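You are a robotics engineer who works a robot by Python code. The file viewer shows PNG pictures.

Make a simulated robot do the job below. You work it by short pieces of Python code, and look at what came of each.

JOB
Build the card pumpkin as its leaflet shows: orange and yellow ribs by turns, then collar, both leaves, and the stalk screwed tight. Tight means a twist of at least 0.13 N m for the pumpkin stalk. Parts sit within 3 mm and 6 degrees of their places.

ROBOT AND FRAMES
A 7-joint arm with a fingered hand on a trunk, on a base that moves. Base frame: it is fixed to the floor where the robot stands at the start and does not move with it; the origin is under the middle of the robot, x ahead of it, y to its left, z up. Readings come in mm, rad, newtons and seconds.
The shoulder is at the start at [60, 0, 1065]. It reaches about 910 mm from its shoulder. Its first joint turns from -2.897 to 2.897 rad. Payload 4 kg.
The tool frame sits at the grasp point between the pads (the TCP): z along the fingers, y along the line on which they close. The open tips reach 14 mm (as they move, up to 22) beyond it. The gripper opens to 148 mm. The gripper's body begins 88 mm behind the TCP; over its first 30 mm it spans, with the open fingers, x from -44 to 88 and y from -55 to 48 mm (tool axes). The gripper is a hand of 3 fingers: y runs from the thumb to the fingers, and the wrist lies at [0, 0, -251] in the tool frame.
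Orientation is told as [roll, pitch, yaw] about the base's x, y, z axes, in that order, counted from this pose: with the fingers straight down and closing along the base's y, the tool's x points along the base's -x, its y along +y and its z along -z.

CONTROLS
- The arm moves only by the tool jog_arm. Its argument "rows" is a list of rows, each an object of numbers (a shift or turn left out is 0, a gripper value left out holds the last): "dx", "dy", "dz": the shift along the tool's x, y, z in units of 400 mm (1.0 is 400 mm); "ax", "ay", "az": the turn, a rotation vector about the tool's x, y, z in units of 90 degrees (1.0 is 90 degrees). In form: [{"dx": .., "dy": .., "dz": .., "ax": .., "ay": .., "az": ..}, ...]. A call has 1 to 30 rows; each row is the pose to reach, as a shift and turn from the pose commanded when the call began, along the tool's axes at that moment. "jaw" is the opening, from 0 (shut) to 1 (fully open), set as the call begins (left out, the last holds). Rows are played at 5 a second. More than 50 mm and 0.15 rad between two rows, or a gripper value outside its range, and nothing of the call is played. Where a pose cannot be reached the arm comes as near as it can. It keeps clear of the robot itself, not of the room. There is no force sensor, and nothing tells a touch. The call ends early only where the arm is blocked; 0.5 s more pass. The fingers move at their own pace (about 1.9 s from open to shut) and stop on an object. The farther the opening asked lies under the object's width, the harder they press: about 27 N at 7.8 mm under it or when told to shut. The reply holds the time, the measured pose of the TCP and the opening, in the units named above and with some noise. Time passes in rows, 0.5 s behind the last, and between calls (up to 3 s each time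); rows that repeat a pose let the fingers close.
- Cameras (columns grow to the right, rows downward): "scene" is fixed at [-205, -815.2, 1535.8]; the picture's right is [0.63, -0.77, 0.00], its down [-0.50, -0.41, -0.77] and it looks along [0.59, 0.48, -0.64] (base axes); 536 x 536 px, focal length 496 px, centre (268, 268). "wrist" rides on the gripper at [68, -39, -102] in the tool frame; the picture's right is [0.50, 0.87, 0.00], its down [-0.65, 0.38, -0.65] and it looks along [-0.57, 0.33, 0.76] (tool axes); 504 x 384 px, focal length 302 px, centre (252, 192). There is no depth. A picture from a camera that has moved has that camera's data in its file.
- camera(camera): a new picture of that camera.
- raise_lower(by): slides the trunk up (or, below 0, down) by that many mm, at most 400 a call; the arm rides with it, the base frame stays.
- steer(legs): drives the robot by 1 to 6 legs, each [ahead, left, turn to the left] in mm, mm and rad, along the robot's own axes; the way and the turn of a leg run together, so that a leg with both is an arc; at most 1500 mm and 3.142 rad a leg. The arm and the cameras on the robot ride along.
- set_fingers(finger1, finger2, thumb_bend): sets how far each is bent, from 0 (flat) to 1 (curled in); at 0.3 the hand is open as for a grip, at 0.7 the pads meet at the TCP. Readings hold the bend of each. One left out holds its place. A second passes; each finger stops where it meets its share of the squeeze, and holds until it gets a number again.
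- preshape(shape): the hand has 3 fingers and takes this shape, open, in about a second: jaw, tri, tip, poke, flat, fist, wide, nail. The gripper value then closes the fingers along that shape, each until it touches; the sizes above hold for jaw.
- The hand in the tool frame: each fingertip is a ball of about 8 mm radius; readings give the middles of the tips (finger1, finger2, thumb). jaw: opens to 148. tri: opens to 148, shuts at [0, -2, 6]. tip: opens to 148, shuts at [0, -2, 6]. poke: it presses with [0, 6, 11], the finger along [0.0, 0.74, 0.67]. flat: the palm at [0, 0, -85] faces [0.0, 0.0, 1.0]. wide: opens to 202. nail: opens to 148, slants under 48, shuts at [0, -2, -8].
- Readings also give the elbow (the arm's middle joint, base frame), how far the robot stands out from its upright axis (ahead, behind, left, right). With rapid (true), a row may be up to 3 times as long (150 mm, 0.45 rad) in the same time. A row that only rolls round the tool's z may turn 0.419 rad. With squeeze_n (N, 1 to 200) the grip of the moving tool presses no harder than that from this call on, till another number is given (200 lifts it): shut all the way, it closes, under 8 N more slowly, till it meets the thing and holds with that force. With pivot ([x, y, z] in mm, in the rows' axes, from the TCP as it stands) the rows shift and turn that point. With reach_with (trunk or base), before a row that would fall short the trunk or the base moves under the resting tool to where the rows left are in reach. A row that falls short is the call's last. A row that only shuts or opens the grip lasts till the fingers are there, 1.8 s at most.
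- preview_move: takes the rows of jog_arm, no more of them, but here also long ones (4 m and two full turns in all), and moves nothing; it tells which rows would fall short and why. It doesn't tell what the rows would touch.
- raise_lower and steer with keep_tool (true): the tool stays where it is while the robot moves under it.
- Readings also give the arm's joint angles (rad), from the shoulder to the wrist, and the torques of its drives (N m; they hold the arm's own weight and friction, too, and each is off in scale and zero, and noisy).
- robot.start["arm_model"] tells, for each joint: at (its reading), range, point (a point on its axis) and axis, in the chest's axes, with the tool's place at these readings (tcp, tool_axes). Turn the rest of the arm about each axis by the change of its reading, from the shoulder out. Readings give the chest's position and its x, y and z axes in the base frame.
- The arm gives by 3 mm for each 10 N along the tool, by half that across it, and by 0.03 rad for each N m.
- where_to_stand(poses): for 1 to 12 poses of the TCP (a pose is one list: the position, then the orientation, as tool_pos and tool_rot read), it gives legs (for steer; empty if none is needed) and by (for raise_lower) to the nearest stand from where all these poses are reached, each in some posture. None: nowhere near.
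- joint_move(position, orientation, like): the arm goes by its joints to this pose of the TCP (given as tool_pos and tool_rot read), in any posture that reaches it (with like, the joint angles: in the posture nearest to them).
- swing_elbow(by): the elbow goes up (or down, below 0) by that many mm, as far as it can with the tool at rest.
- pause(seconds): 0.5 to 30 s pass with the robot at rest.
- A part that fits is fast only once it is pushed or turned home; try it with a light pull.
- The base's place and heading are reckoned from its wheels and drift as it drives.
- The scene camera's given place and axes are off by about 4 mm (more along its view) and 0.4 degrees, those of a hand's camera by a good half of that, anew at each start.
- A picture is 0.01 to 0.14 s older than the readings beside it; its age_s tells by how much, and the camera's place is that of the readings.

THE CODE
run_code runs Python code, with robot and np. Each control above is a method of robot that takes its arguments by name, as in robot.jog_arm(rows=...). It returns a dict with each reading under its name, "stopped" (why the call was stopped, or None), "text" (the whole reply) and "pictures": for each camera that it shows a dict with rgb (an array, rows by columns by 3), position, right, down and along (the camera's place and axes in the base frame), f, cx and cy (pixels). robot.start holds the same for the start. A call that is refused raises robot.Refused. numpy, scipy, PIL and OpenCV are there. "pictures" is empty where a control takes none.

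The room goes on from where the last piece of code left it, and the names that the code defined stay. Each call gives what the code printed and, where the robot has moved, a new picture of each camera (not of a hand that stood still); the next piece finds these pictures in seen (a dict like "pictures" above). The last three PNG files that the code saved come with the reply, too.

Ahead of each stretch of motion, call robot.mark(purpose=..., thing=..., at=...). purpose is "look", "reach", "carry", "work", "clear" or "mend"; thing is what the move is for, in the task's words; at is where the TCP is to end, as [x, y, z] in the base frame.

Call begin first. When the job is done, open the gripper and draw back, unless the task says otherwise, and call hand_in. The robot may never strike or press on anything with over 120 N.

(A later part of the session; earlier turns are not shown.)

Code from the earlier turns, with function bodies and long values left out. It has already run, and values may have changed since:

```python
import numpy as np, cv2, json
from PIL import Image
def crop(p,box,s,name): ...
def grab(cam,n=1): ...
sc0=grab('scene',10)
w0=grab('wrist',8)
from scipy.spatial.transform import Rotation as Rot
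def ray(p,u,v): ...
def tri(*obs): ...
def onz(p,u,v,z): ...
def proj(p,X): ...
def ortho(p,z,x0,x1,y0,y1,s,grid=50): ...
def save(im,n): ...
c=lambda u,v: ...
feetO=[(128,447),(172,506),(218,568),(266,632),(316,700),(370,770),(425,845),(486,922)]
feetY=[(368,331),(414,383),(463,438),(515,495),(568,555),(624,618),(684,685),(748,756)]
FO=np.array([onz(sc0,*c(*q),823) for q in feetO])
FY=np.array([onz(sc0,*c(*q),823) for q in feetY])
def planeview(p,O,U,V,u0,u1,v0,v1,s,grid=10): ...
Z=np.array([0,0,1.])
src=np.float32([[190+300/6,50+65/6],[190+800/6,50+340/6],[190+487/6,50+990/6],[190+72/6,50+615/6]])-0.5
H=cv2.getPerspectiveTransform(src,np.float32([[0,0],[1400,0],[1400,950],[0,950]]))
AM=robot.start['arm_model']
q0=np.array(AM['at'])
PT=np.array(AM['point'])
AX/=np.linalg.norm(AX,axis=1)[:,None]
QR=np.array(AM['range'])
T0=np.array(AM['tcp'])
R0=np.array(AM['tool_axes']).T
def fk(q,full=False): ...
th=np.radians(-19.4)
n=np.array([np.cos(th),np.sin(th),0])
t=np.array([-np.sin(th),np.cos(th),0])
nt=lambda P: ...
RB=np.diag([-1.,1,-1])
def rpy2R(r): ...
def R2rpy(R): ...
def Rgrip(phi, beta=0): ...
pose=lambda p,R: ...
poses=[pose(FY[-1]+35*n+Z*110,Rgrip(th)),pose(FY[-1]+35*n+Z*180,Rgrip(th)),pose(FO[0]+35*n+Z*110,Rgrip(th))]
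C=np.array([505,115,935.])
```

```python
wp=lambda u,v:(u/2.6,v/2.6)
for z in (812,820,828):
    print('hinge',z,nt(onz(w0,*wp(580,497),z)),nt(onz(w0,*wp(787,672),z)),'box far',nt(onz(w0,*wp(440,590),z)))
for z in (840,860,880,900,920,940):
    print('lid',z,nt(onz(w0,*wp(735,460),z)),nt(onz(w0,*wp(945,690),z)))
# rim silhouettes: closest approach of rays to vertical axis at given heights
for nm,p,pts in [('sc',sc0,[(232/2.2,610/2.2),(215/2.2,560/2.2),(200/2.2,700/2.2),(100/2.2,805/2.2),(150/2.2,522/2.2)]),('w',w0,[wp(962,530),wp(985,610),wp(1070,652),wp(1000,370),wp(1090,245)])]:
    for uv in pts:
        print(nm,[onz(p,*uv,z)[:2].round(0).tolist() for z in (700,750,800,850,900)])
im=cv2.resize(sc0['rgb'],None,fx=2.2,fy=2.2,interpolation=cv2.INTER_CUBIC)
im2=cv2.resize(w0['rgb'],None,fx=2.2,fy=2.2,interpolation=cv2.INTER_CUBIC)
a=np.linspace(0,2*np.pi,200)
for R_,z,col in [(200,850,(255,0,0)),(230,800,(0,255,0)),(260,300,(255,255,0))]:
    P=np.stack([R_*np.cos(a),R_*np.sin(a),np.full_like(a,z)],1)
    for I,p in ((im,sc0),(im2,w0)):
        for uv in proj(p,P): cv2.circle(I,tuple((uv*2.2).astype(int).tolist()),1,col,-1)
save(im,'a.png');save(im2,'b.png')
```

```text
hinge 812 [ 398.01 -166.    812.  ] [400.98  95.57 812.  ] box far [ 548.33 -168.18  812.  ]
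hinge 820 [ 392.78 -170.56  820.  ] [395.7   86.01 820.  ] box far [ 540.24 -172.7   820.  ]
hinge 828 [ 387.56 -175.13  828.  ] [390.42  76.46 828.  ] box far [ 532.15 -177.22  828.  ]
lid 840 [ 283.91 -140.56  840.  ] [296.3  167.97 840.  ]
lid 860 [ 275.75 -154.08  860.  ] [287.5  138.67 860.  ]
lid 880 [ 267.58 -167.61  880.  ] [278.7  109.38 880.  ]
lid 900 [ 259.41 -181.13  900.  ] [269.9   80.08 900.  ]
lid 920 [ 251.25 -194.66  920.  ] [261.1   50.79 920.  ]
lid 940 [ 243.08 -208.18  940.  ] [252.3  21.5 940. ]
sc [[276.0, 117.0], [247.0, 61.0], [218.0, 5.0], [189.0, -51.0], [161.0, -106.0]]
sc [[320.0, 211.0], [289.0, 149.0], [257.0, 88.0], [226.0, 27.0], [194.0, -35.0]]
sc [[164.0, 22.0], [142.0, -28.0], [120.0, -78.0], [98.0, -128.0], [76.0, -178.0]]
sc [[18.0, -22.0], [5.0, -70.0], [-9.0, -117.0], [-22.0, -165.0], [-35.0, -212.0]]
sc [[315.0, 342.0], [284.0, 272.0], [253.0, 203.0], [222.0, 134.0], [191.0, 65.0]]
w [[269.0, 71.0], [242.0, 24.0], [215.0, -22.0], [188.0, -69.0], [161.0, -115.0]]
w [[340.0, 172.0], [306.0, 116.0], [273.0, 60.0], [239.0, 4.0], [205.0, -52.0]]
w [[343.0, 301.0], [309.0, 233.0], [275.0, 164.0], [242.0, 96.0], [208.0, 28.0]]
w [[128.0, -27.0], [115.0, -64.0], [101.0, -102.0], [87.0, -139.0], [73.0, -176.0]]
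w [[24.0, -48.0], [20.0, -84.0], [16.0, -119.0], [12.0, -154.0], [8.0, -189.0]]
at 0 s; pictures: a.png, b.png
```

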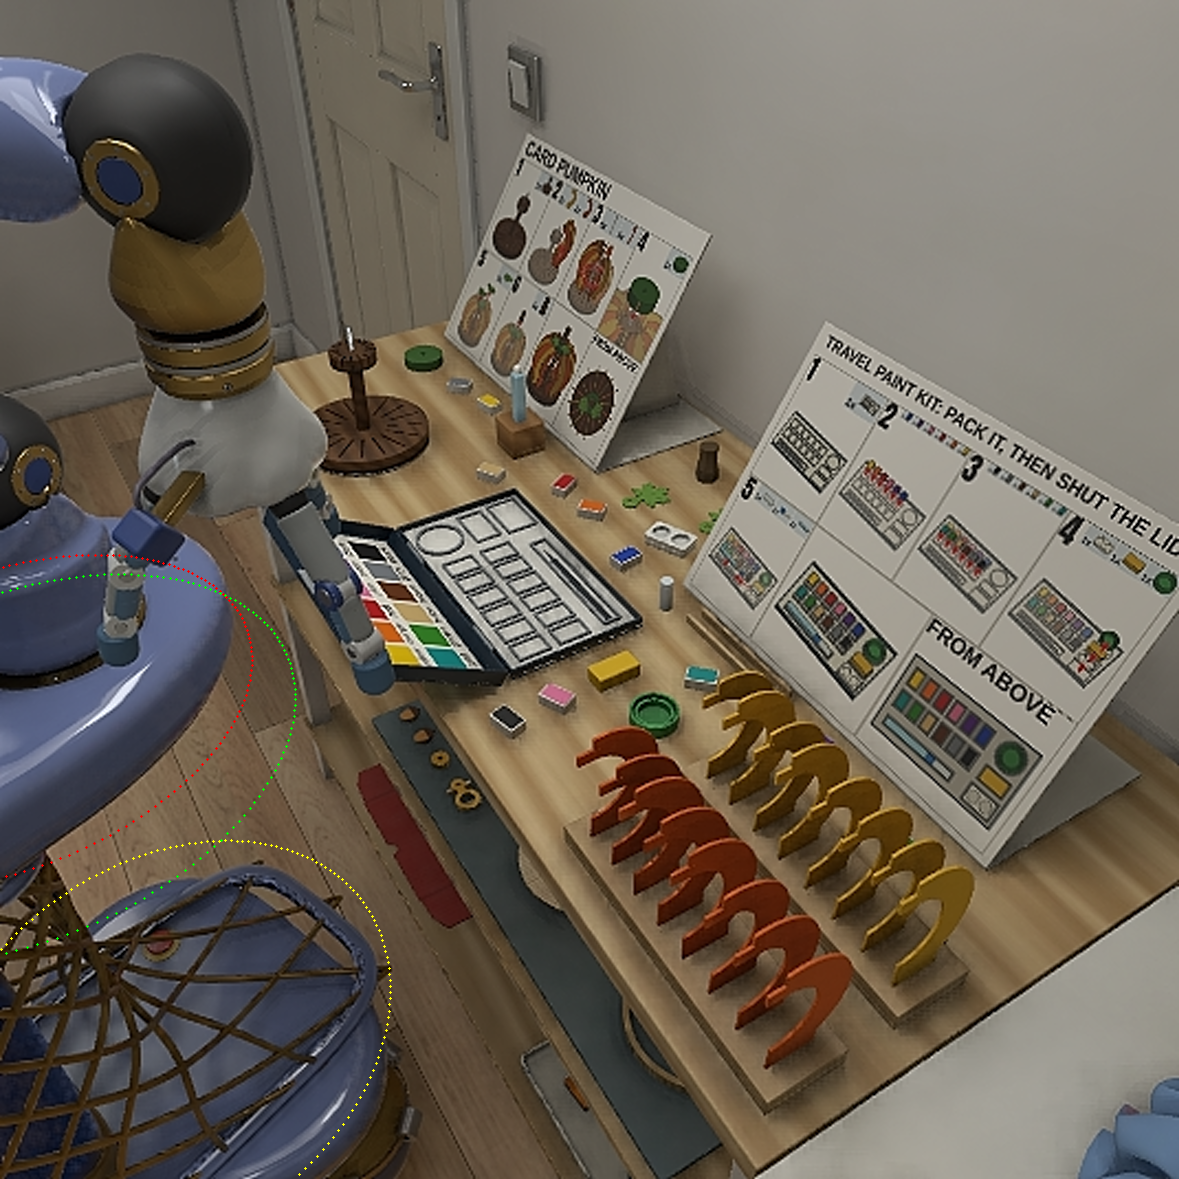

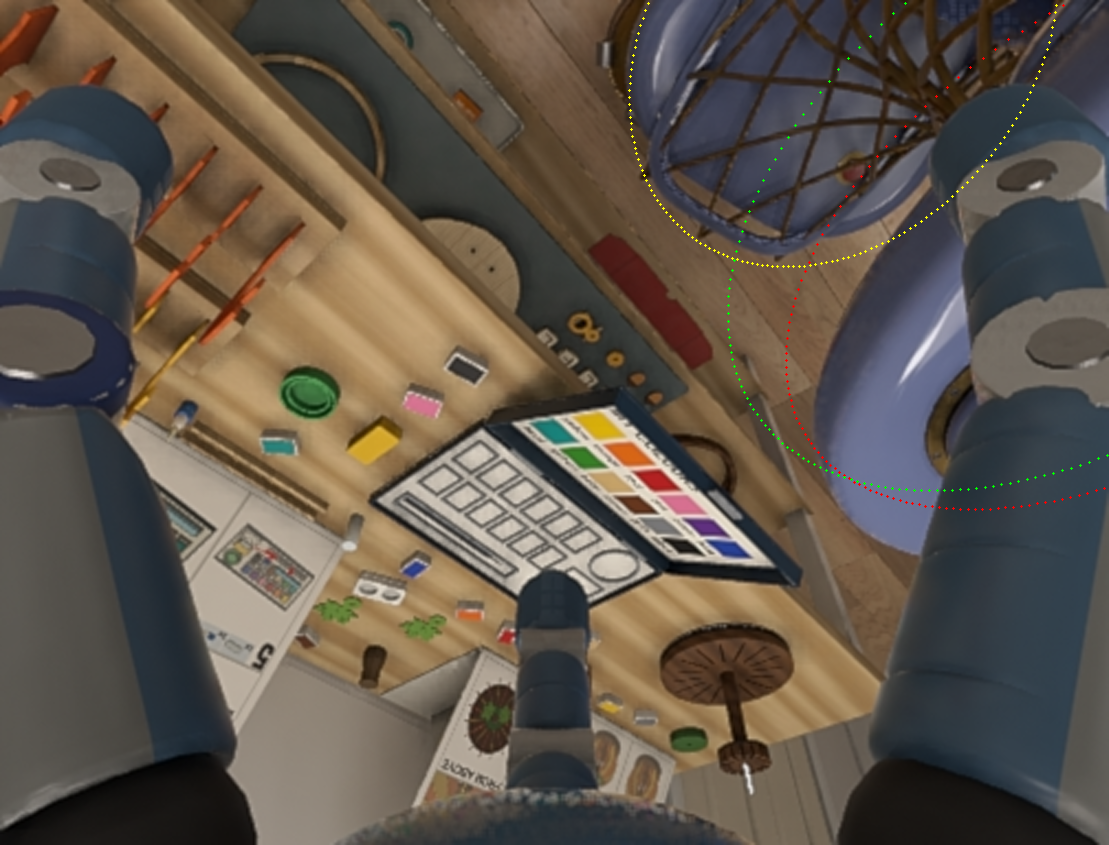

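```python
rs=[robot.camera(camera='wrist') for i in range(6)]
print(rs[0].keys())
np.set_printoptions(precision=4,suppress=True,linewidth=170)
for r in rs:
    p=r['pictures']['wrist'];print(p['position'],p['right'],p['along'],p['age_s'])
print(np.std([r['pictures']['wrist']['rgb'].astype(float) for r in rs],0).mean())
print(robot.preview_move(rows=[{'dx':0.01}])['text'])
import inspect
print([a for a in dir(robot) if not a.startswith('_')])
```

```text
dict_keys(['stopped', 'text', 'taken', 'pictures'])
[ -17.5 -423.4 1231.3] [-0.5013  0.8653  0.0001] [ 0.5652  0.3276 -0.7571] 0.091
[ -17.5 -423.4 1231.3] [-0.5013  0.8653  0.0001] [ 0.5652  0.3276 -0.7571] 0.091
[ -17.5 -423.4 1231.3] [-0.5013  0.8653  0.0001] [ 0.5652  0.3276 -0.7571] 0.091
[ -17.5 -423.4 1231.3] [-0.5013  0.8653  0.0001] [ 0.5652  0.3276 -0.7571] 0.091
[ -17.5 -423.4 1231.3] [-0.5013  0.8653  0.0001] [ 0.5652  0.3276 -0.7571] 0.091
[ -17.5 -423.4 1231.3] [-0.5013  0.8653  0.0001] [ 0.5652  0.3276 -0.7571] 0.091
4.957103979582854
every row is in reach
fingertips at the last pose, as now bent (base frame): [[-24.0, -344.0, 1124.0], [118.0, -344.0, 1124.0], [47.0, -467.0, 1125.0]]
['Refused', 'start']
at 0 s; pictures: scene, wrist
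```

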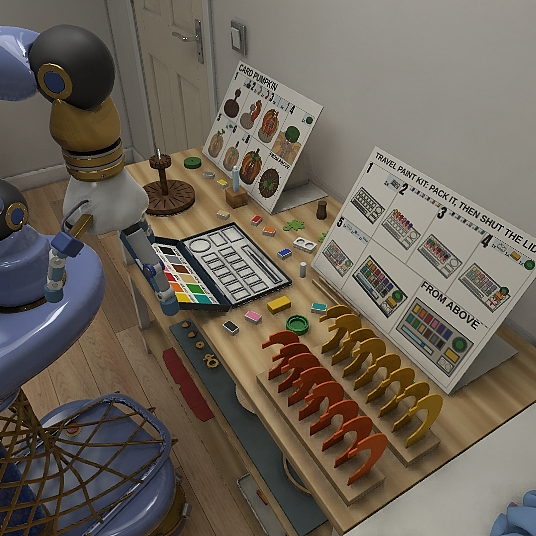

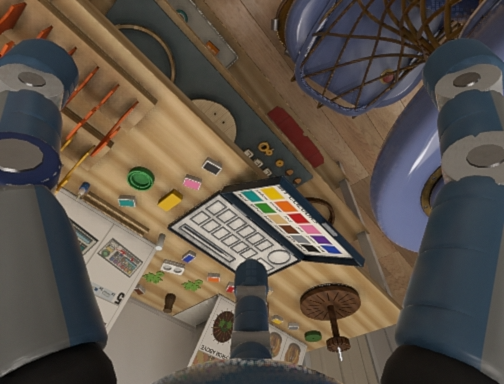

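```python
import pickle,time
np.set_printoptions(precision=2,suppress=True,linewidth=170)
a_=np.radians(40.8)
CAMP=np.array([68.,-39.26,-102.])
cr=np.array([.5,np.sqrt(.75),0]);ca=np.array([-np.sin(a_)*np.sqrt(.75),np.sin(a_)*.5,np.cos(a_)]);cd=np.cross(ca,cr)
CAMR=np.stack([cr,cd,ca],1)
def orthon(M):
    U,_,Vt=np.linalg.svd(M);return U@Vt
def toolpose(p):
    Rc=orthon(np.stack([p['right'],p['down'],p['along']],1));R=Rc@CAMR.T
    return p['position']-R@CAMP,R
print(toolpose(w0)[0],R2rpy(toolpose(w0)[1])*1000)
LOG=[]
def show(r):
    print('t',r['time_s'],'stopped',r['stopped'],'pos',r['tool_pos'],'rot',r['tool_rot'],'w',r['width'],'q',r['joint angles'],'chest',r['chest position'])
    LOG.append({k:v for k,v in r.items() if k!='pictures'})
D=0*n-150*t
dth=th
v=Rot.from_rotvec([0,0,-dth/2]).apply(D)/np.sinc(dth/2/np.pi)
end=D+Rot.from_rotvec([0,0,dth]).apply([50.8,-384.1,1131.3])
print(v,end)
robot.mark(purpose='reach',thing='stand between the rib racks and the pumpkin core',at=end.tolist())
r=robot.steer(legs=[[float(v[0]),float(v[1]),float(dth)]]);print(r['text']);show(r)
```

```text
[  50.42 -384.04 1129.29] [0.05 0.23 1.47]
[ -25.39 -148.56    0.  ] [-129.49 -520.65 1131.3 ]
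time_s: 1.7
tool_pos: [-130.4, -523.3, 1130.2]
tool_rot: [-0.001, -0.001, -0.337]
width: 148.0
shape: jaw
bend: [0.3, 0.3, 0.3]
fingertips: [[70.5, 41.3, 5.2], [-70.5, 41.4, 6.2], [0.2, -81.6, 5.8]]
joint angles: [-0.347, -0.557, -1.436, 1.667, -0.55, 1.559, -2.632]
joint torques: [0.67, 7.27, 4.92, -4.55, -0.1, -0.07, 0.01]
elbow: [-169.5, -200.8, 1354.7]
trunk travel left (down, up): [-500.0, 90.0]
robot x, y, heading: [-51.0, -142.7, -0.337]
stands out: [261.0, 324.0, 314.0, 476.0]
chest position: [-50.9, -142.7, 1064.7]
chest axes: [[0.9436, -0.3312, 0.0001], [0.3312, 0.9436, -0.0003], [0.0, 0.0003, 1.0]]
t 1.7 stopped None pos [-130.4, -523.3, 1130.2] rot [-0.001, -0.001, -0.337] w 148.0 q [-0.347, -0.557, -1.436, 1.667, -0.55, 1.559, -2.632] chest [-50.9, -142.7, 1064.7]
at 2 s; pictures: scene, wrist
```

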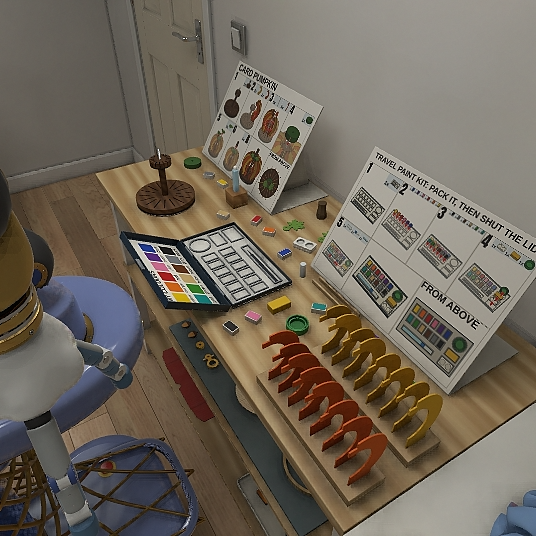

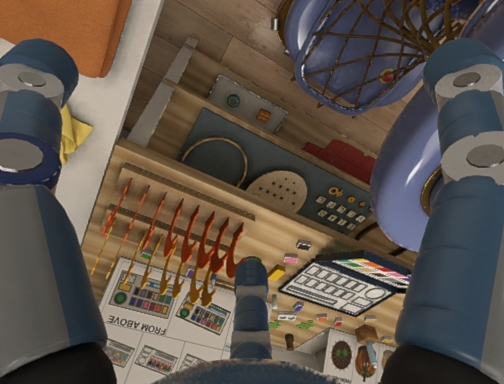

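```python
sc1=grab('scene',8); w1=grab('wrist',8)
crop(w1,(70,150,290,330),5.5,'a.png'); crop(sc1,(120,135,220,230),10,'b.png')
from scipy.optimize import least_squares
B1=onz(sc0,190+72/6,50+615/6,811);B0=onz(sc0,190+487/6,50+990/6,811)
def f(x):
    up=n*np.sin(x[0])+Z*np.cos(x[0])
    return np.r_[proj(sc0,B1+up*x[1])-[190+300/6,50+65/6],proj(sc0,B0+up*x[1])-[190+800/6,50+340/6]]
s=least_squares(f,[.4,280]);print(nt(B0),nt(B1),np.degrees(s.x[0]),s.x[1],s.fun)
LUP=n*np.sin(s.x[0])+Z*np.cos(s.x[0]);LC=(B0+B1)/2+LUP*s.x[1]/2;print(nt(LC),nt(B0+LUP*s.x[1]))
from scipy.spatial.transform import Slerp
from scipy.interpolate import PchipInterpolator,CubicSpline
CMD=[np.array(toolpose(w1)[0]),toolpose(w1)[1]]
def rows_of(path,cmd=None):
    p0,R0_=cmd or CMD;rows=[]
    for p,R in path:
        d=R0_.T@(p-p0)/400;a=Rot.from_matrix(R0_.T@R).as_rotvec()/(np.pi/2)
        rows.append(dict(zip(['dx','dy','dz','ax','ay','az'],[float(x) for x in np.r_[d,a]])))
    return rows
def resample(fn,vmax=46,wmax=0.14,ease=(0.35,0.25),N=600):
    # fn(s), s in 0..1 -> (p,R); rows with eased start and end
    ss=np.linspace(0,1,N);ps=[fn(s) for s in ss]
    P=np.array([p for p,_ in ps]);Rs=Rot.from_matrix(np.array([R for _,R in ps]))
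    c=np.maximum(np.linalg.norm(np.diff(P,axis=0),axis=1)/vmax,(Rs[:-1].inv()*Rs[1:]).magnitude()/wmax)
    L=np.r_[0,np.cumsum(c+1e-9)]
    for k in range(1,200):
        i=np.arange(k);st=np.minimum(1,np.minimum(ease[0]*(i+1),ease[1]*(k-i)))
        if st.sum()>=L[-1]:break
    cum=np.cumsum(st)/st.sum()*L[-1]
    return [fn(float(np.interp(x,L,ss))) for x in cum]
def play(path,quiet=False,**kw):
    r=robot.jog_arm(rows=rows_of(path),**kw)
    CMD[0],CMD[1]=path[-1][0].copy(),path[-1][1].copy()
    if 'wrist' in r['pictures']:
        p,R=toolpose(r['pictures']['wrist']);r['err']=(p-CMD[0],Rot.from_matrix(R@CMD[1].T).as_rotvec()*1000)
        if not quiet: print('rows',len(path),'err mm',r['err'][0],'mrad',r['err'][1])
    if not quiet or r['stopped']: show(r)
    else: LOG.append({k:v for k,v in r.items() if k!='pictures'})
    if r['stopped']: print(r['text'])
    return r
def Rcam(az,pitch):
    # tool rotation so that the camera looks toward azimuth az, the tool leaning 'pitch' forward from straight down
    R=Rot.from_rotvec([0,0,az-np.radians(30)]).as_matrix()@RB
    return Rot.from_rotvec(-pitch*np.array([-np.sin(az),np.cos(az),0])).as_matrix()@R
def virt(p,R,like=None):
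    Rc=R@CAMR
    return dict(position=p+R@CAMP,right=Rc[:,0],down=Rc[:,1],along=Rc[:,2],f=302.,cx=252.,cy=192.)
W=lambda a,b,z:a*n+b*t+z*Z
RA=Rcam(th+np.radians(35),0.0);pA=W(300,195,1140)-RA@CAMP
RBv=Rcam(th+np.radians(0),np.radians(33));pB=W(375,280,1135)-RBv@CAMP
print(nt(pA),nt(pB))
print(proj(virt(pA,RA),np.array([W(440,290,825),W(440,290,940)])))
print(proj(virt(pB,RBv),np.array([B0,B1,B0+LUP*s.x[1],B1+LUP*s.x[1]])))
SH=np.array([-50.9,-142.7,1064.7])+60*n
def arcfn(p0,R0_,p1,R1,yaw=None,lift=0):
    a0,a1=[np.arctan2(*(p-SH)[[1,0]]) for p in (p0,p1)];r0,r1=[np.linalg.norm((p-SH)[:2]) for p in (p0,p1)]
    sl=Slerp([0,1],Rot.from_matrix([R0_,R1]))
    def fn(s):
        a=a0+(a1-a0)*s;r=r0+(r1-r0)*s
        return np.array([SH[0]+r*np.cos(a),SH[1]+r*np.sin(a),p0[2]+(p1[2]-p0[2])*s+lift*np.sin(np.pi*s)]),sl(s).as_matrix()
    return fn
path=resample(arcfn(CMD[0],CMD[1],pA,RA,lift=15));print(len(path))
print(robot.preview_move(rows=rows_of(path))['text'])
print(robot.preview_move(rows=rows_of([(pA,RA),(pB,RBv)]))['text'])
```

```text
[647.61  82.38 811.  ] [646.13 496.38 811.  ] 29.614085402737736 296.75253649154297 [-0.32 -0.66  0.33  0.61]
[720.19 289.38 939.99] [ 794.25   82.38 1068.99]
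[ 364.32  240.04 1038.  ] [ 496.41  280.   1092.22]
[[249.85 124.71]
 [249.14 188.98]]
[[ 82.54  -9.59]
 [438.31 -10.76]
 [110.25 230.43]
 [407.74 230.26]]
27
would fall short: row 22, 23, 24, 25, 26, 27 (row 22: joint 1 at its end (1 is at the shoulder); short by 19.0 mm and 0.0 rad; another posture of the arm reaches the last pose; with reach_with the robot looks for a place from which the rows are in reach)
fingertips at the last pose, as now bent (base frame): [[365.0, 164.0, 1034.0], [502.0, 129.0, 1034.0], [403.0, 27.0, 1033.0]]
would fall short: row 1, 2 (row 1: the arm would meet the robot's body; short by 562.0 mm and 0.052 rad; another posture of the arm reaches the last pose; with reach_with the robot looks for a place from which the rows are in reach)
fingertips at the last pose, as now bent (base frame): [[555.0, 178.0, 1066.0], [629.0, 77.0, 1133.0], [508.0, 44.0, 1066.0]]
at 2 s; pictures: scene, wrist, a.png, b.png
```

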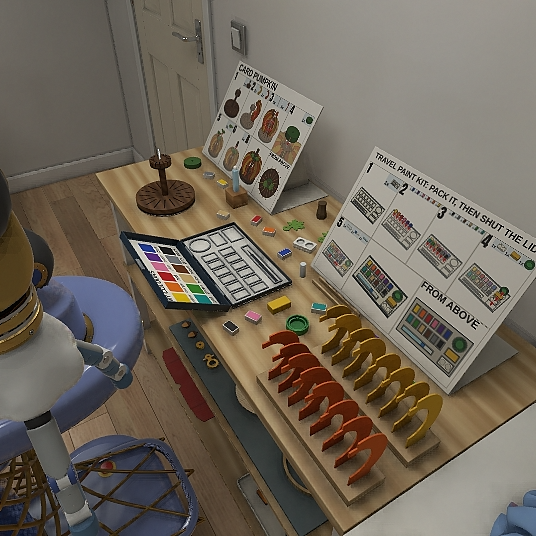

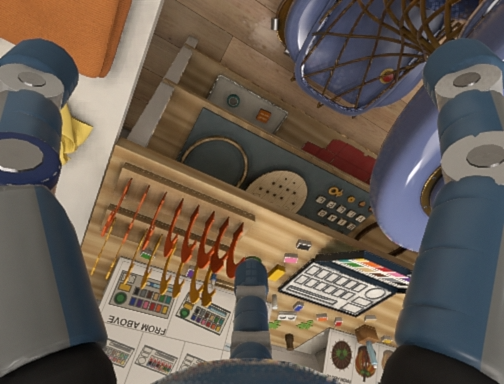

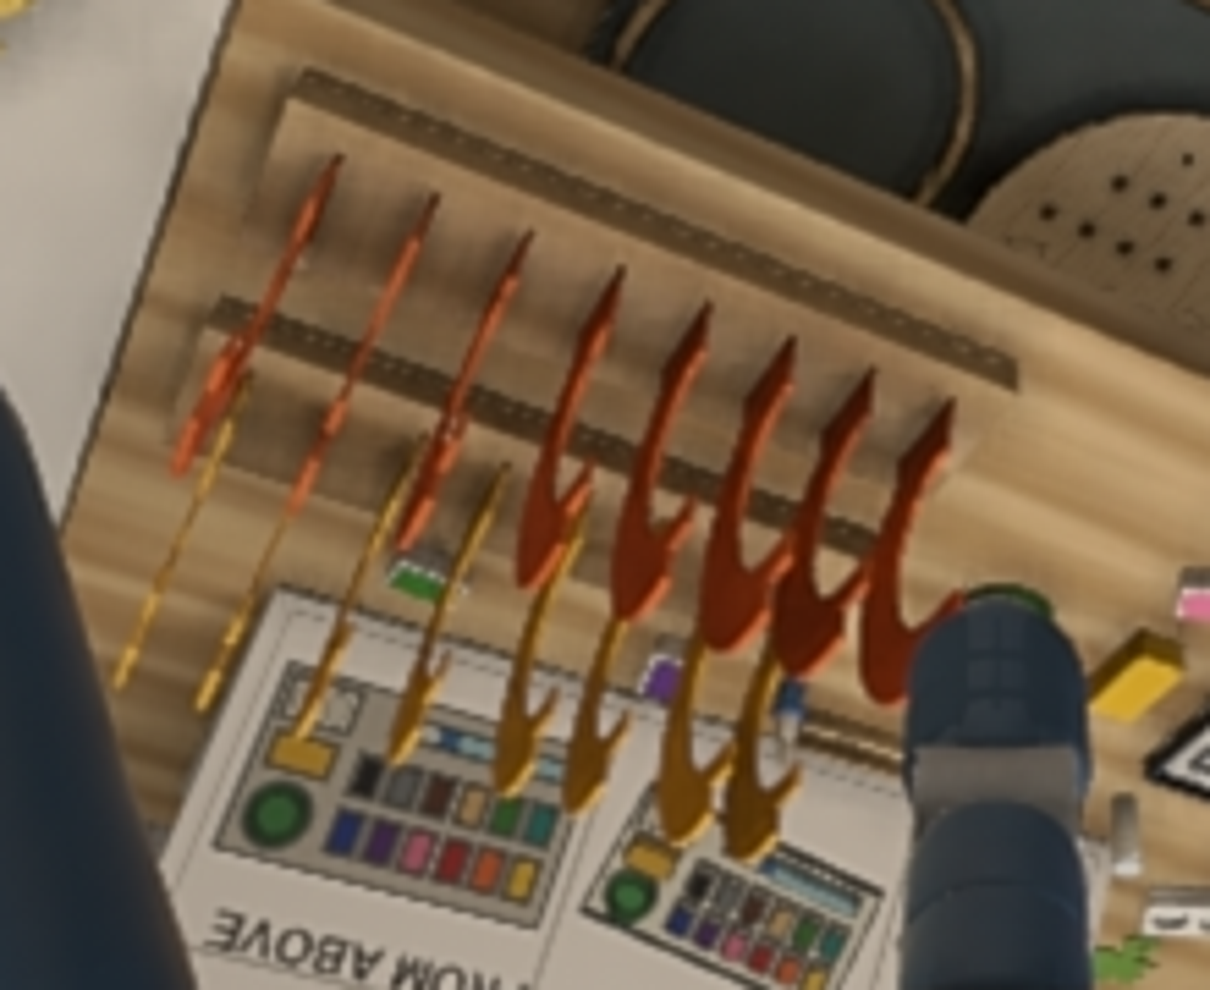

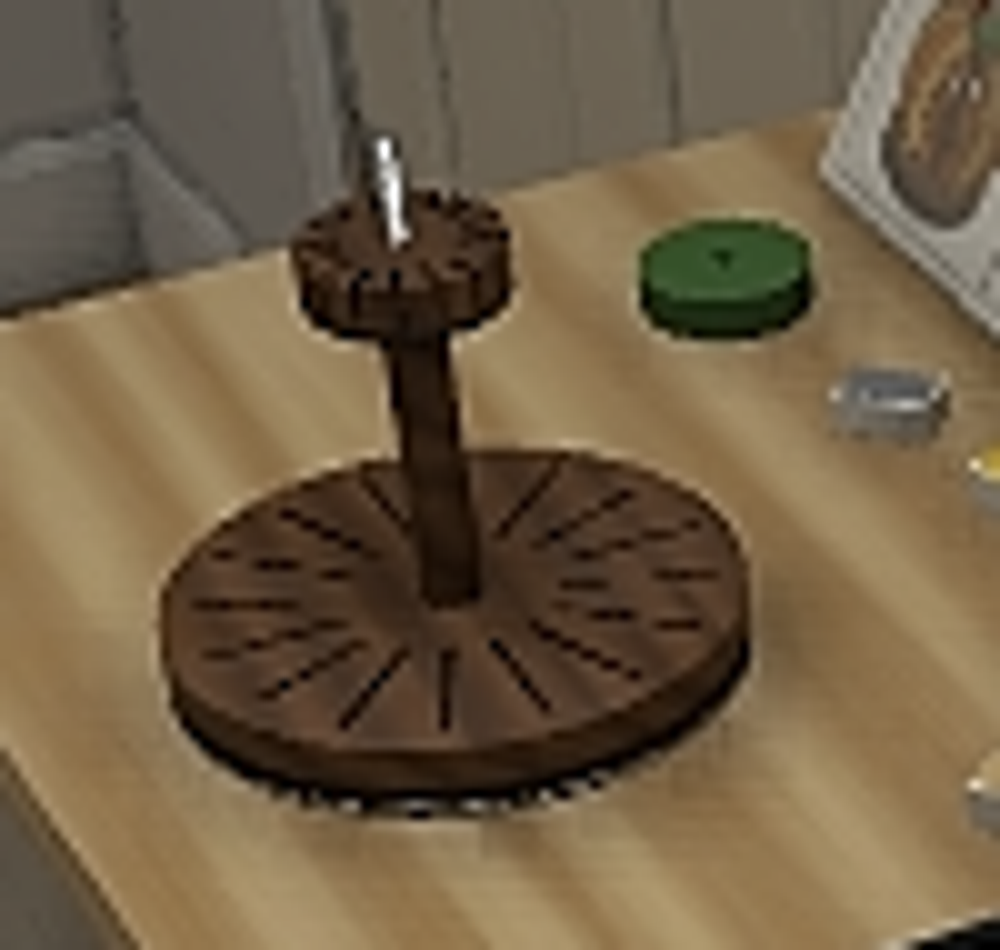

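```python
def chest():
    l=[x for x in LOG if 'chest position' in x][-1]
    return np.array(l['chest position']),orthon(np.array(l['chest axes']).T)
def ik(p,R,seed,pref=None,w=(0,0,1,0,1,0,0),ch=None):
    cp,cR=ch or chest();pc=cR.T@(p-cp);Rc=cR.T@R
    pref=np.zeros(7) if pref is None else np.array(pref)
    def f(q):
        a,b=fk(q);return np.r_[(a-pc),Rot.from_matrix(b@Rc.T).as_rotvec()*300,0.5*np.array(w)*(q-pref)]
    lo=QR[:,0].copy();hi=QR[:,1].copy();lo[6]=-9;hi[6]=9;lo[3]=.3
    s=least_squares(f,np.clip(seed,lo+1e-3,hi-1e-3),bounds=(lo,hi));return s.x,np.linalg.norm(s.fun[:6])
qA,e=ik(pA,RA,[-.9,.4,0,1.5,0,1.2,-.8]);print(qA,e)
qB,e=ik(pB,RBv,qA);print(qB,e)
BETA=np.radians(15)
for nm,p in [('O far',W(397,-596,915)),('O near',W(397,-372,915)),('Y far',W(512,-596,915)),('Y near',W(512,-372,915))]:
    print(nm,*ik(p,Rgrip(th,BETA),[.8,.7,0,1.2,0,1.2,.3]))
C=W(440,290,920)
for d in range(-60,310,30):
    ph=th+np.radians(d)
    print(d,*ik(C+65*np.array([np.cos(ph),np.sin(ph),0]),Rgrip(ph,BETA),[-.8,.7,0,1.2,0,1.2,2.2-np.radians(d)]))
qs=np.array(LOG[-1]['joint angles']);cp,cR=chest()
for s_ in np.linspace(0,1,9):
    a,b,pts,_=fk(qs+(qA-qs)*s_,True);print(nt(cR@a+cp),(cR@b)[:,2],'elbow',nt(cR@pts[3]+cp))
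```

```text
[-0.91  0.44  0.    1.44  0.    1.26 -0.75] 1.353919655855598e-07
[-1.12  0.54 -0.25  1.26 -0.38  1.03  0.02] 0.0004761649403085822
O far [1.12 0.66 0.15 1.52 0.18 0.84 0.45] 0.00021697731101164407
O near [0.81 0.25 0.14 2.21 0.27 0.5  0.67] 0.0005633827545377685
Y far [0.92 0.87 0.12 1.13 0.13 0.98 0.66] 0.0001397055012195574
Y near [0.61 0.47 0.11 1.85 0.14 0.6  0.95] 0.00023261123801797604
-60 [-0.93  0.84 -0.13  1.17 -0.16  1.23  3.52] 0.00014292526140337095
-30 [-0.94  0.84 -0.14  1.17 -0.17  1.09  3.01] 0.00016689391852750497
0 [-0.92  0.84 -0.12  1.17 -0.13  0.97  2.49] 0.00014456148987792593
30 [-0.89  0.83 -0.05  1.17 -0.06  0.89  1.93] 6.791125034115377e-05
60 [-0.84  0.83  0.03  1.17  0.03  0.88  1.37] 3.906760236539326e-05
90 [-0.8   0.84  0.1   1.17  0.11  0.94  0.81] 0.00012827359693984064
120 [-0.78  0.84  0.14  1.17  0.16  1.06  0.27] 0.00016621897785444936
150 [-0.78  0.84  0.13  1.17  0.17  1.19 -0.24] 0.0001534522290776877
180 [-0.81  0.84  0.1   1.17  0.13  1.31 -0.74] 0.00010793146045969526
210 [-0.84  0.83  0.04  1.17  0.06  1.39 -1.24] 4.4877934572032235e-05
240 [-0.87  0.83 -0.02  1.17 -0.03  1.4  -1.75] 2.5136930668634783e-05
270 [-0.9   0.83 -0.08  1.17 -0.11  1.34 -2.26] 9.121375845056588e-05
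300 [-0.93  0.84 -0.13  1.17 -0.16  1.23 -2.76] 0.00014292543009095603
[  51.16 -536.12 1130.31] [ 0. -0. -1.] elbow [ -91.5  -244.64 1353.26]
[ 164.   -517.68 1182.37] [-0.02 -0.14 -0.99] elbow [ -45.81 -236.16 1375.34]
[ 276.2  -462.7  1216.67] [-0.   -0.24 -0.97] elbow [  -0.68 -219.73 1391.02]
[ 375.09 -374.23 1229.78] [ 0.05 -0.29 -0.95] elbow [  41.95 -195.98 1400.08]
[ 448.78 -259.32 1220.85] [ 0.1  -0.3  -0.95] elbow [  80.32 -165.92 1402.53]
[ 487.86 -128.23 1191.76] [ 0.14 -0.26 -0.95] elbow [ 112.99 -130.88 1398.6 ]
[ 486.68    6.79 1146.98] [ 0.15 -0.19 -0.97] elbow [ 138.92  -92.38 1388.69]
[ 444.24  133.24 1093.11] [ 0.1  -0.09 -0.99] elbow [ 157.46  -52.06 1373.38]
[ 364.32  240.04 1038.  ] [-0. -0. -1.] elbow [ 168.4   -11.53 1353.34]
at 2 s; pictures: none, as the robot has not moved
```

```python
def jmove(p,R,like,quiet=False):
    r=robot.joint_move(position=[float(x) for x in p],orientation=[float(x) for x in R2rpy(R)],like=[float(x) for x in like])
    CMD[0],CMD[1]=np.array(p,float),R.copy()
    show(r);return r
robot.mark(purpose='look',thing='pumpkin core and its leaflet',at=pA.tolist())
r=jmove(pA,RA,qA)
wA=grab('wrist',8);p,R=toolpose(wA);print(p-pA,Rot.from_matrix(R@RA.T).as_rotvec()*1000)
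crop(wA,(150,40,350,260),5,'a.png')
```

```text
t 4.8 stopped None pos [424.2, 105.2, 1038.5] rot [0.001, 0.002, -0.249] w 148.0 q [-0.935, 0.442, -0.042, 1.442, 0.021, 1.258, -0.768] chest [-50.7, -142.7, 1064.4]
[-0.4   0.9  -0.12] [3.02 1.14 2.31]
at 5 s; pictures: scene, wrist, a.png
```

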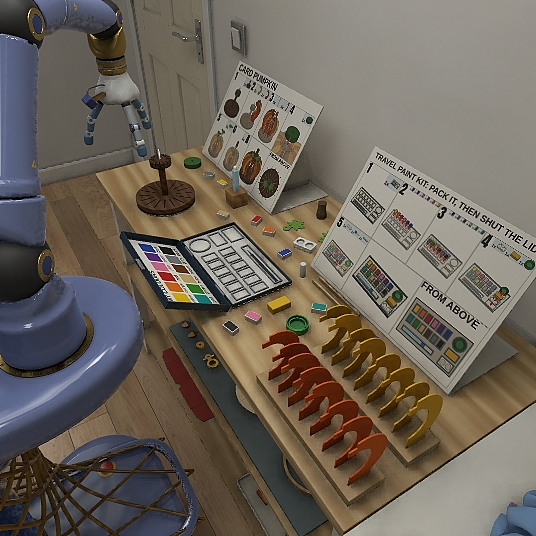

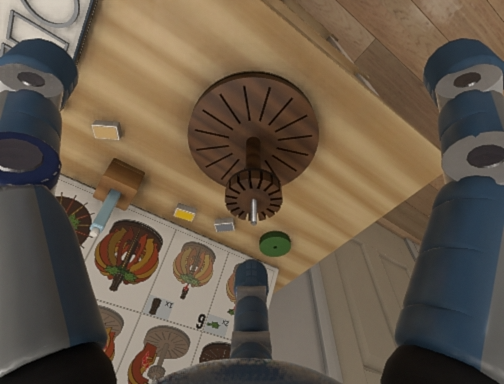

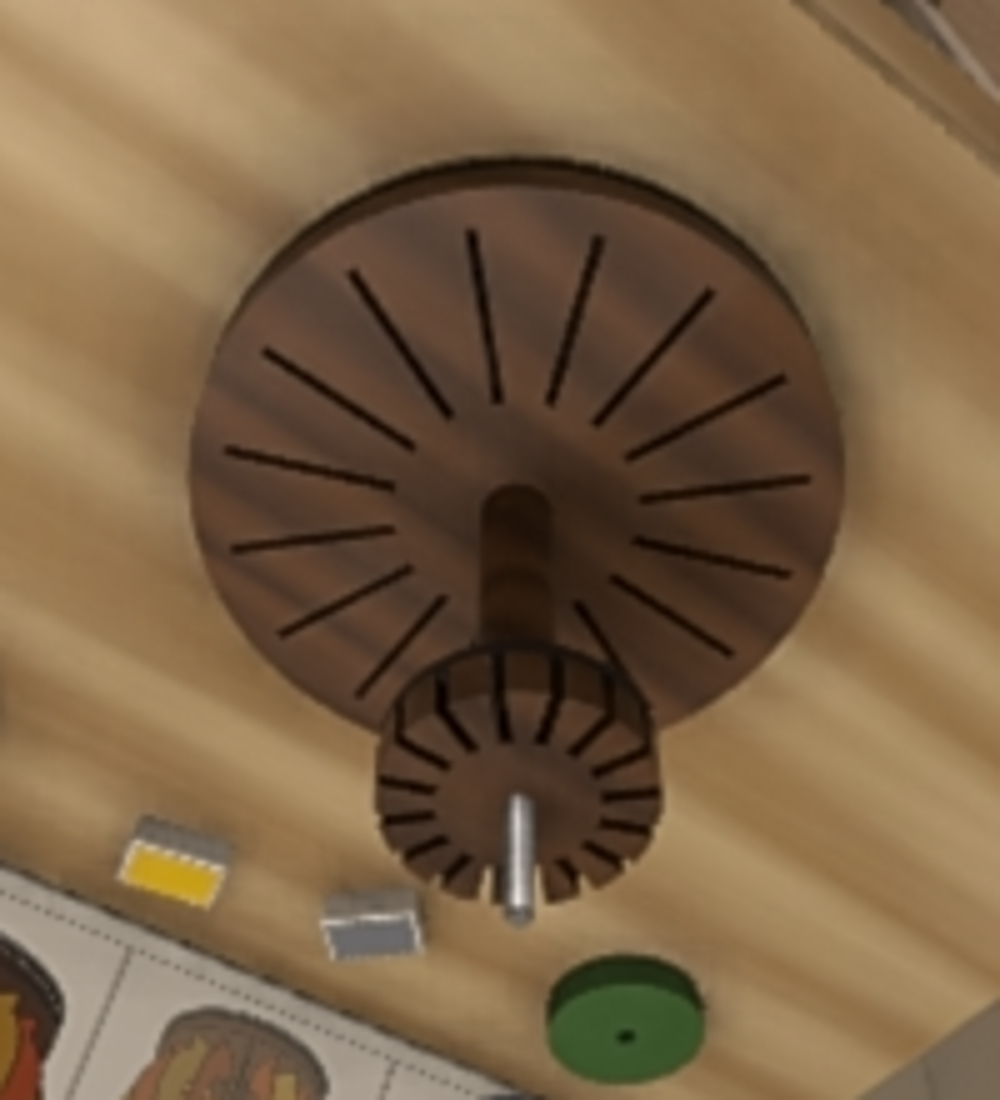

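```python
def linfn(p0,R0_,p1,R1):
    sl=Slerp([0,1],Rot.from_matrix([R0_,R1]))
    return lambda s:(p0+(p1-p0)*s,sl(s).as_matrix())
RBv=Rcam(th+np.radians(3),np.radians(15));pB=W(440,275,1150)-RBv@CAMP
print(nt(pB),proj(virt(pB,RBv),np.array([B0,B1,B0+LUP*297,B1+LUP*297])))
RBv=Rcam(th+np.radians(0),np.radians(27));pB=W(410,288,1135)-RBv@CAMP
print(nt(pB),proj(virt(pB,RBv),np.array([B0,B1,B0+LUP*297,B1+LUP*297])))
path=resample(linfn(*CMD,pB,RBv))
print(robot.preview_move(rows=rows_of(path))['text'])
robot.mark(purpose='look',thing='pumpkin leaflet',at=pB.tolist())
r=play(path)
wB=grab('wrist',12)
save(planeview(wB,B1,-t,LUP,-10,425,-10,305,3.4,0),'a.png')
```

```text
[ 542.1   280.35 1071.8 ] [[ 78.47  47.26]
 [423.47  63.03]
 [ 58.86 307.78]
 [428.61 312.09]]
[ 526.27  288.   1079.76] [[ 70.65   6.61]
 [436.53   5.37]
 [ 88.9  258.88]
 [417.89 258.67]]
every row is in reach
fingertips at the last pose, as now bent (base frame): [[584.0, 175.0, 1056.0], [664.0, 72.0, 1112.0], [537.0, 41.0, 1056.0]]
t 6.9 stopped None pos [592.0, 95.7, 1079.4] rot [0.25, -0.401, -0.912] w 148.0 q [-1.03, 0.681, -0.269, 1.021, -0.194, 1.143, -0.148] chest [-50.8, -142.7, 1064.4]
at 7 s; pictures: scene, wrist, a.png
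```

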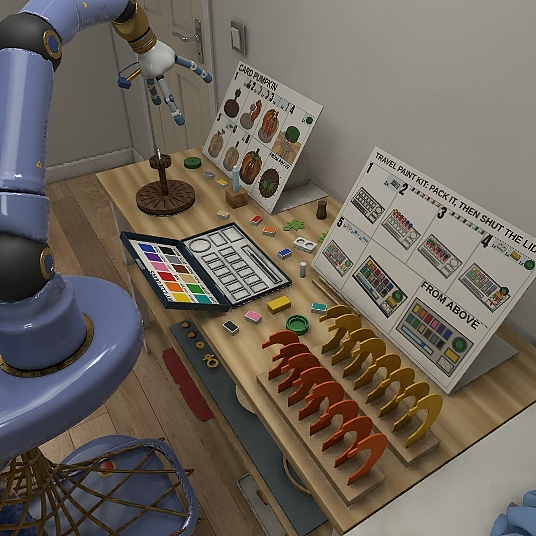

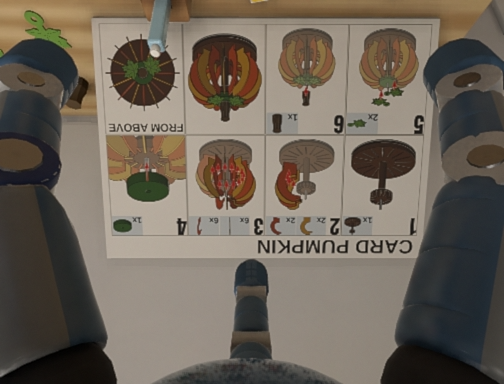

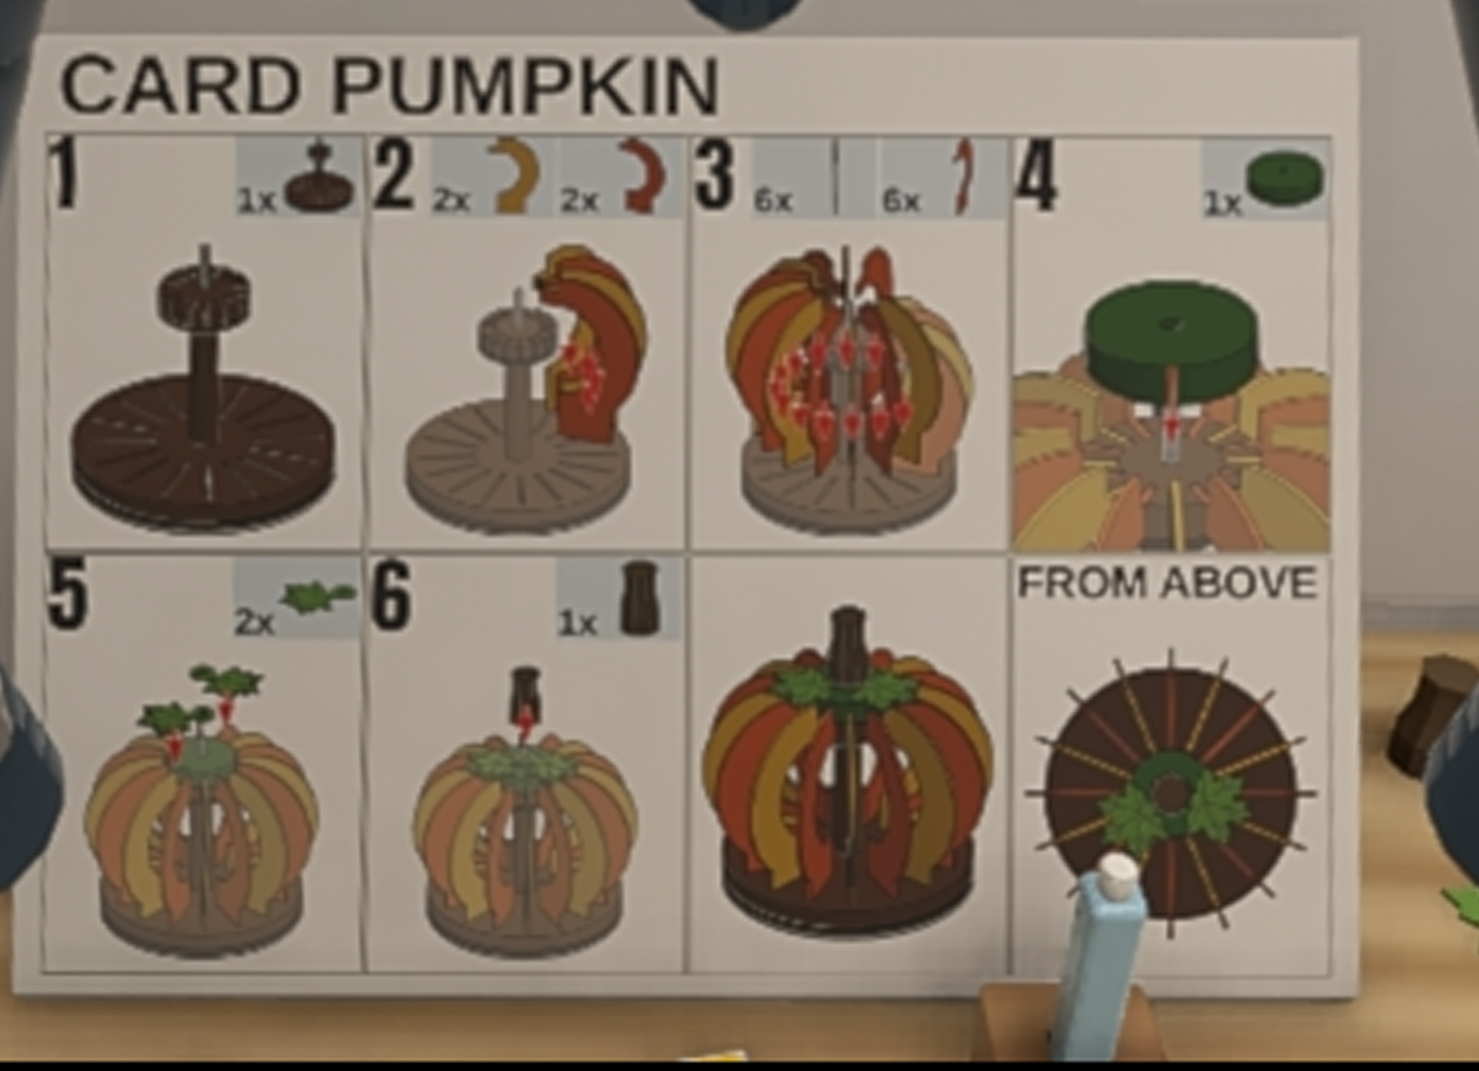

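```python
cA=lambda u,v:(150+u/5,40+v/5)
outer={0:(471,229),1:(601,236),2:(713,289),3:(785,377),4:(809,479),5:(790,575),6:(732,655),10:(357,697),11:(280,635),12:(232,549),13:(226,450),14:(263,350),15:(351,270)}
inner={0:(498,404),1:(551,407),2:(596,424),3:(628,459),4:(641,499),5:(636,540),6:(611,577),7:(577,601),10:(445,597),11:(413,568),12:(393,529),13:(395,486),14:(415,448),15:(451,417)}
hubin={0:(504,742),1:(541,744),2:(573,755),3:(594,774),4:(603,797),5:(600,822),6:(586,845),11:(449,843),12:(436,816),13:(434,789),14:(448,767),15:(473,751)}
hubout={0:(499,689),1:(556,691),2:(610,713),3:(648,749),4:(660,793),13:(378,780),14:(401,738),15:(442,705)}
U=lambda a:np.stack([np.cos(a),np.sin(a),np.zeros_like(a)],-1)
def fitz(zd):
    def f(x):
        cx,cy,ph,ro,ri,zh,rh,rho,zr=x;r=[]
        for D_,rr,z in((outer,ro,zd),(inner,ri,zd),(hubin,rh,zh),(hubout,rho,zh)):
            for k,uv in D_.items(): r+=list(proj(wA,np.array([cx,cy,z])+rr*U(ph-k*np.pi/8))-cA(*uv))
        r+=list(proj(wA,[cx,cy,zr])-cA(519,914))
        return np.array(r)
    s=least_squares(f,[510,125,3.4,72,30,930,15,26,960]);return s.x,s.fun.std()
for zd in (822,826,830):
    x,e=fitz(zd);print(zd,x,np.degrees(x[2]-th)%22.5,e)
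print('post',tri((wA,*cA(517,510)),(sc1,120+45.2,135+59.5)),'hub',tri((wA,*cA(519,804)),(sc1,120+39.7,135+24.3)),'rod',tri((wA,*cA(519,914)),(sc1,120+38.4,135+14)))
print('collar',tri((wA,*cA(626,1036)),(sc1,120+72.3,135+25.8)))
print('leaflet corner',tri((wA,279,267.5),(wB,440,18.5)),tri((wA,279,267.5),(sc1,202,152.5)))
crop(wB,(100,20,200,135),9,'a.png');crop(wB,(180,20,345,135),8,'b.png')
```

```text
822 [534.64 139.96   3.56  71.16  30.26 927.16  16.32  27.78 955.43] 20.620150160562446 0.3092486739519003
826 [532.29 139.26   3.56  70.26  29.88 929.83  16.11  27.43 957.75] 20.62015015965696 0.3092486739247793
830 [529.93 138.57   3.56  69.37  29.5  932.51  15.91  27.08 960.07] 20.62015016541369 0.30924867390235833
post (array([527.82, 141.29, 821.42]), [5.4, 5.4]) hub (array([524.67, 139.06, 930.43]), [5.08, 5.08]) rod (array([523.87, 138.04, 959.86]), [4.5, 4.5])
collar (array([712.66, 229.5 , 819.61]), [4.51, 4.51])
leaflet corner (array([816.  , 272.22, 786.4 ]), [0.93, 0.93]) (array([782.06, 260.25, 808.52]), [2.61, 2.61])
at 7 s; pictures: a.png, b.png
```

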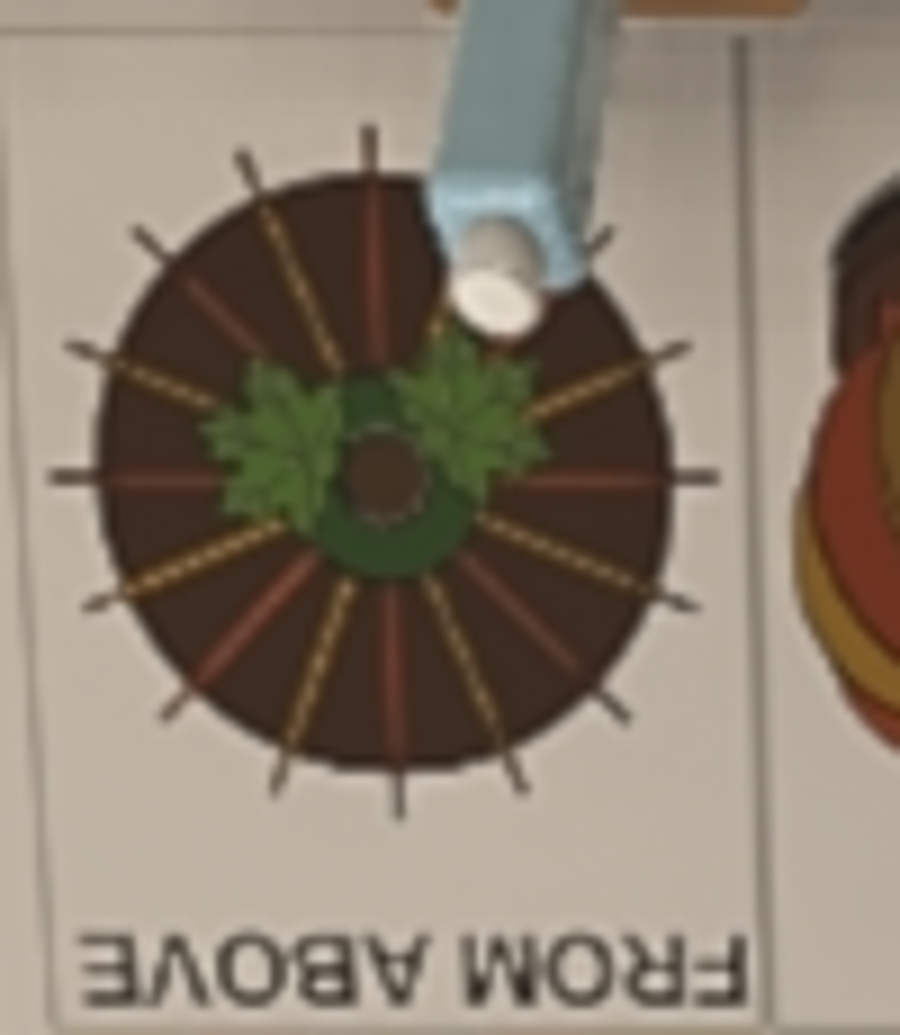

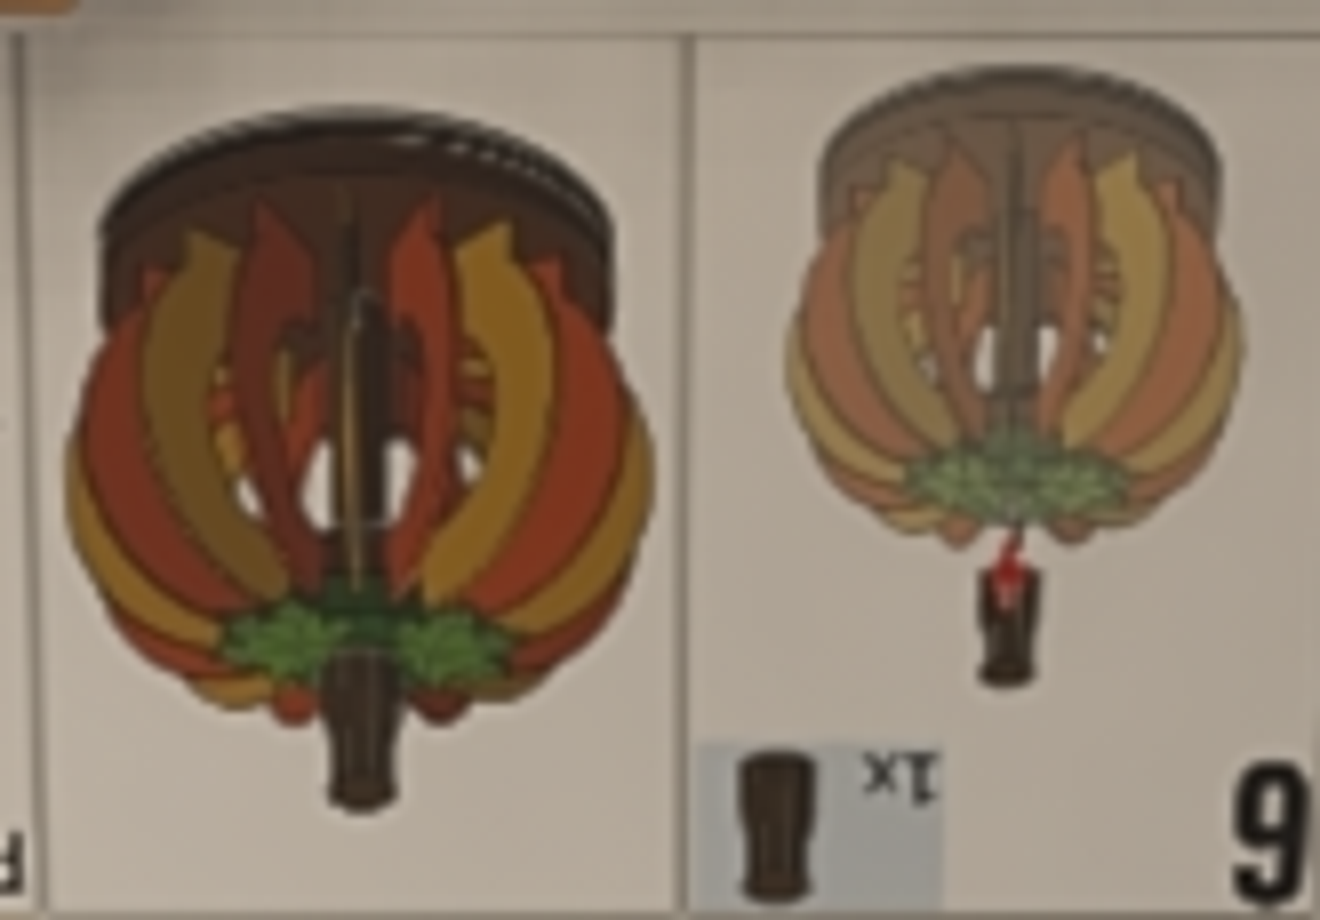

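```python
RC=Rcam(th-np.radians(90),0.0);pC=W(450,-185,1110)-RC@CAMP
path=resample(linfn(*CMD,pC,RC));print(len(path),nt(pC))
pv=robot.preview_move(rows=rows_of(path));print(pv['text'])
robot.mark(purpose='reach',thing='orange rib',at=W(397,-596,915).tolist())
r=play(path)
wC=grab('wrist',10);scC=grab('scene',6)
crop(wC,(130,70,390,300),5,'a.png')
```

```text
15 [ 450.   -263.52 1008.  ]
every row is in reach
fingertips at the last pose, as now bent (base frame): [[418.0, -383.0, 1002.0], [310.0, -475.0, 1002.0], [284.0, -336.0, 1002.0]]
t 10.3 stopped None pos [337.8, -398.8, 1010.1] rot [0.003, -0.002, -2.434] w 148.0 q [-0.379, 0.278, -0.771, 1.873, 0.216, 1.075, 0.047] chest [-50.6, -142.7, 1064.2]
at 10 s; pictures: scene, wrist, a.png
```

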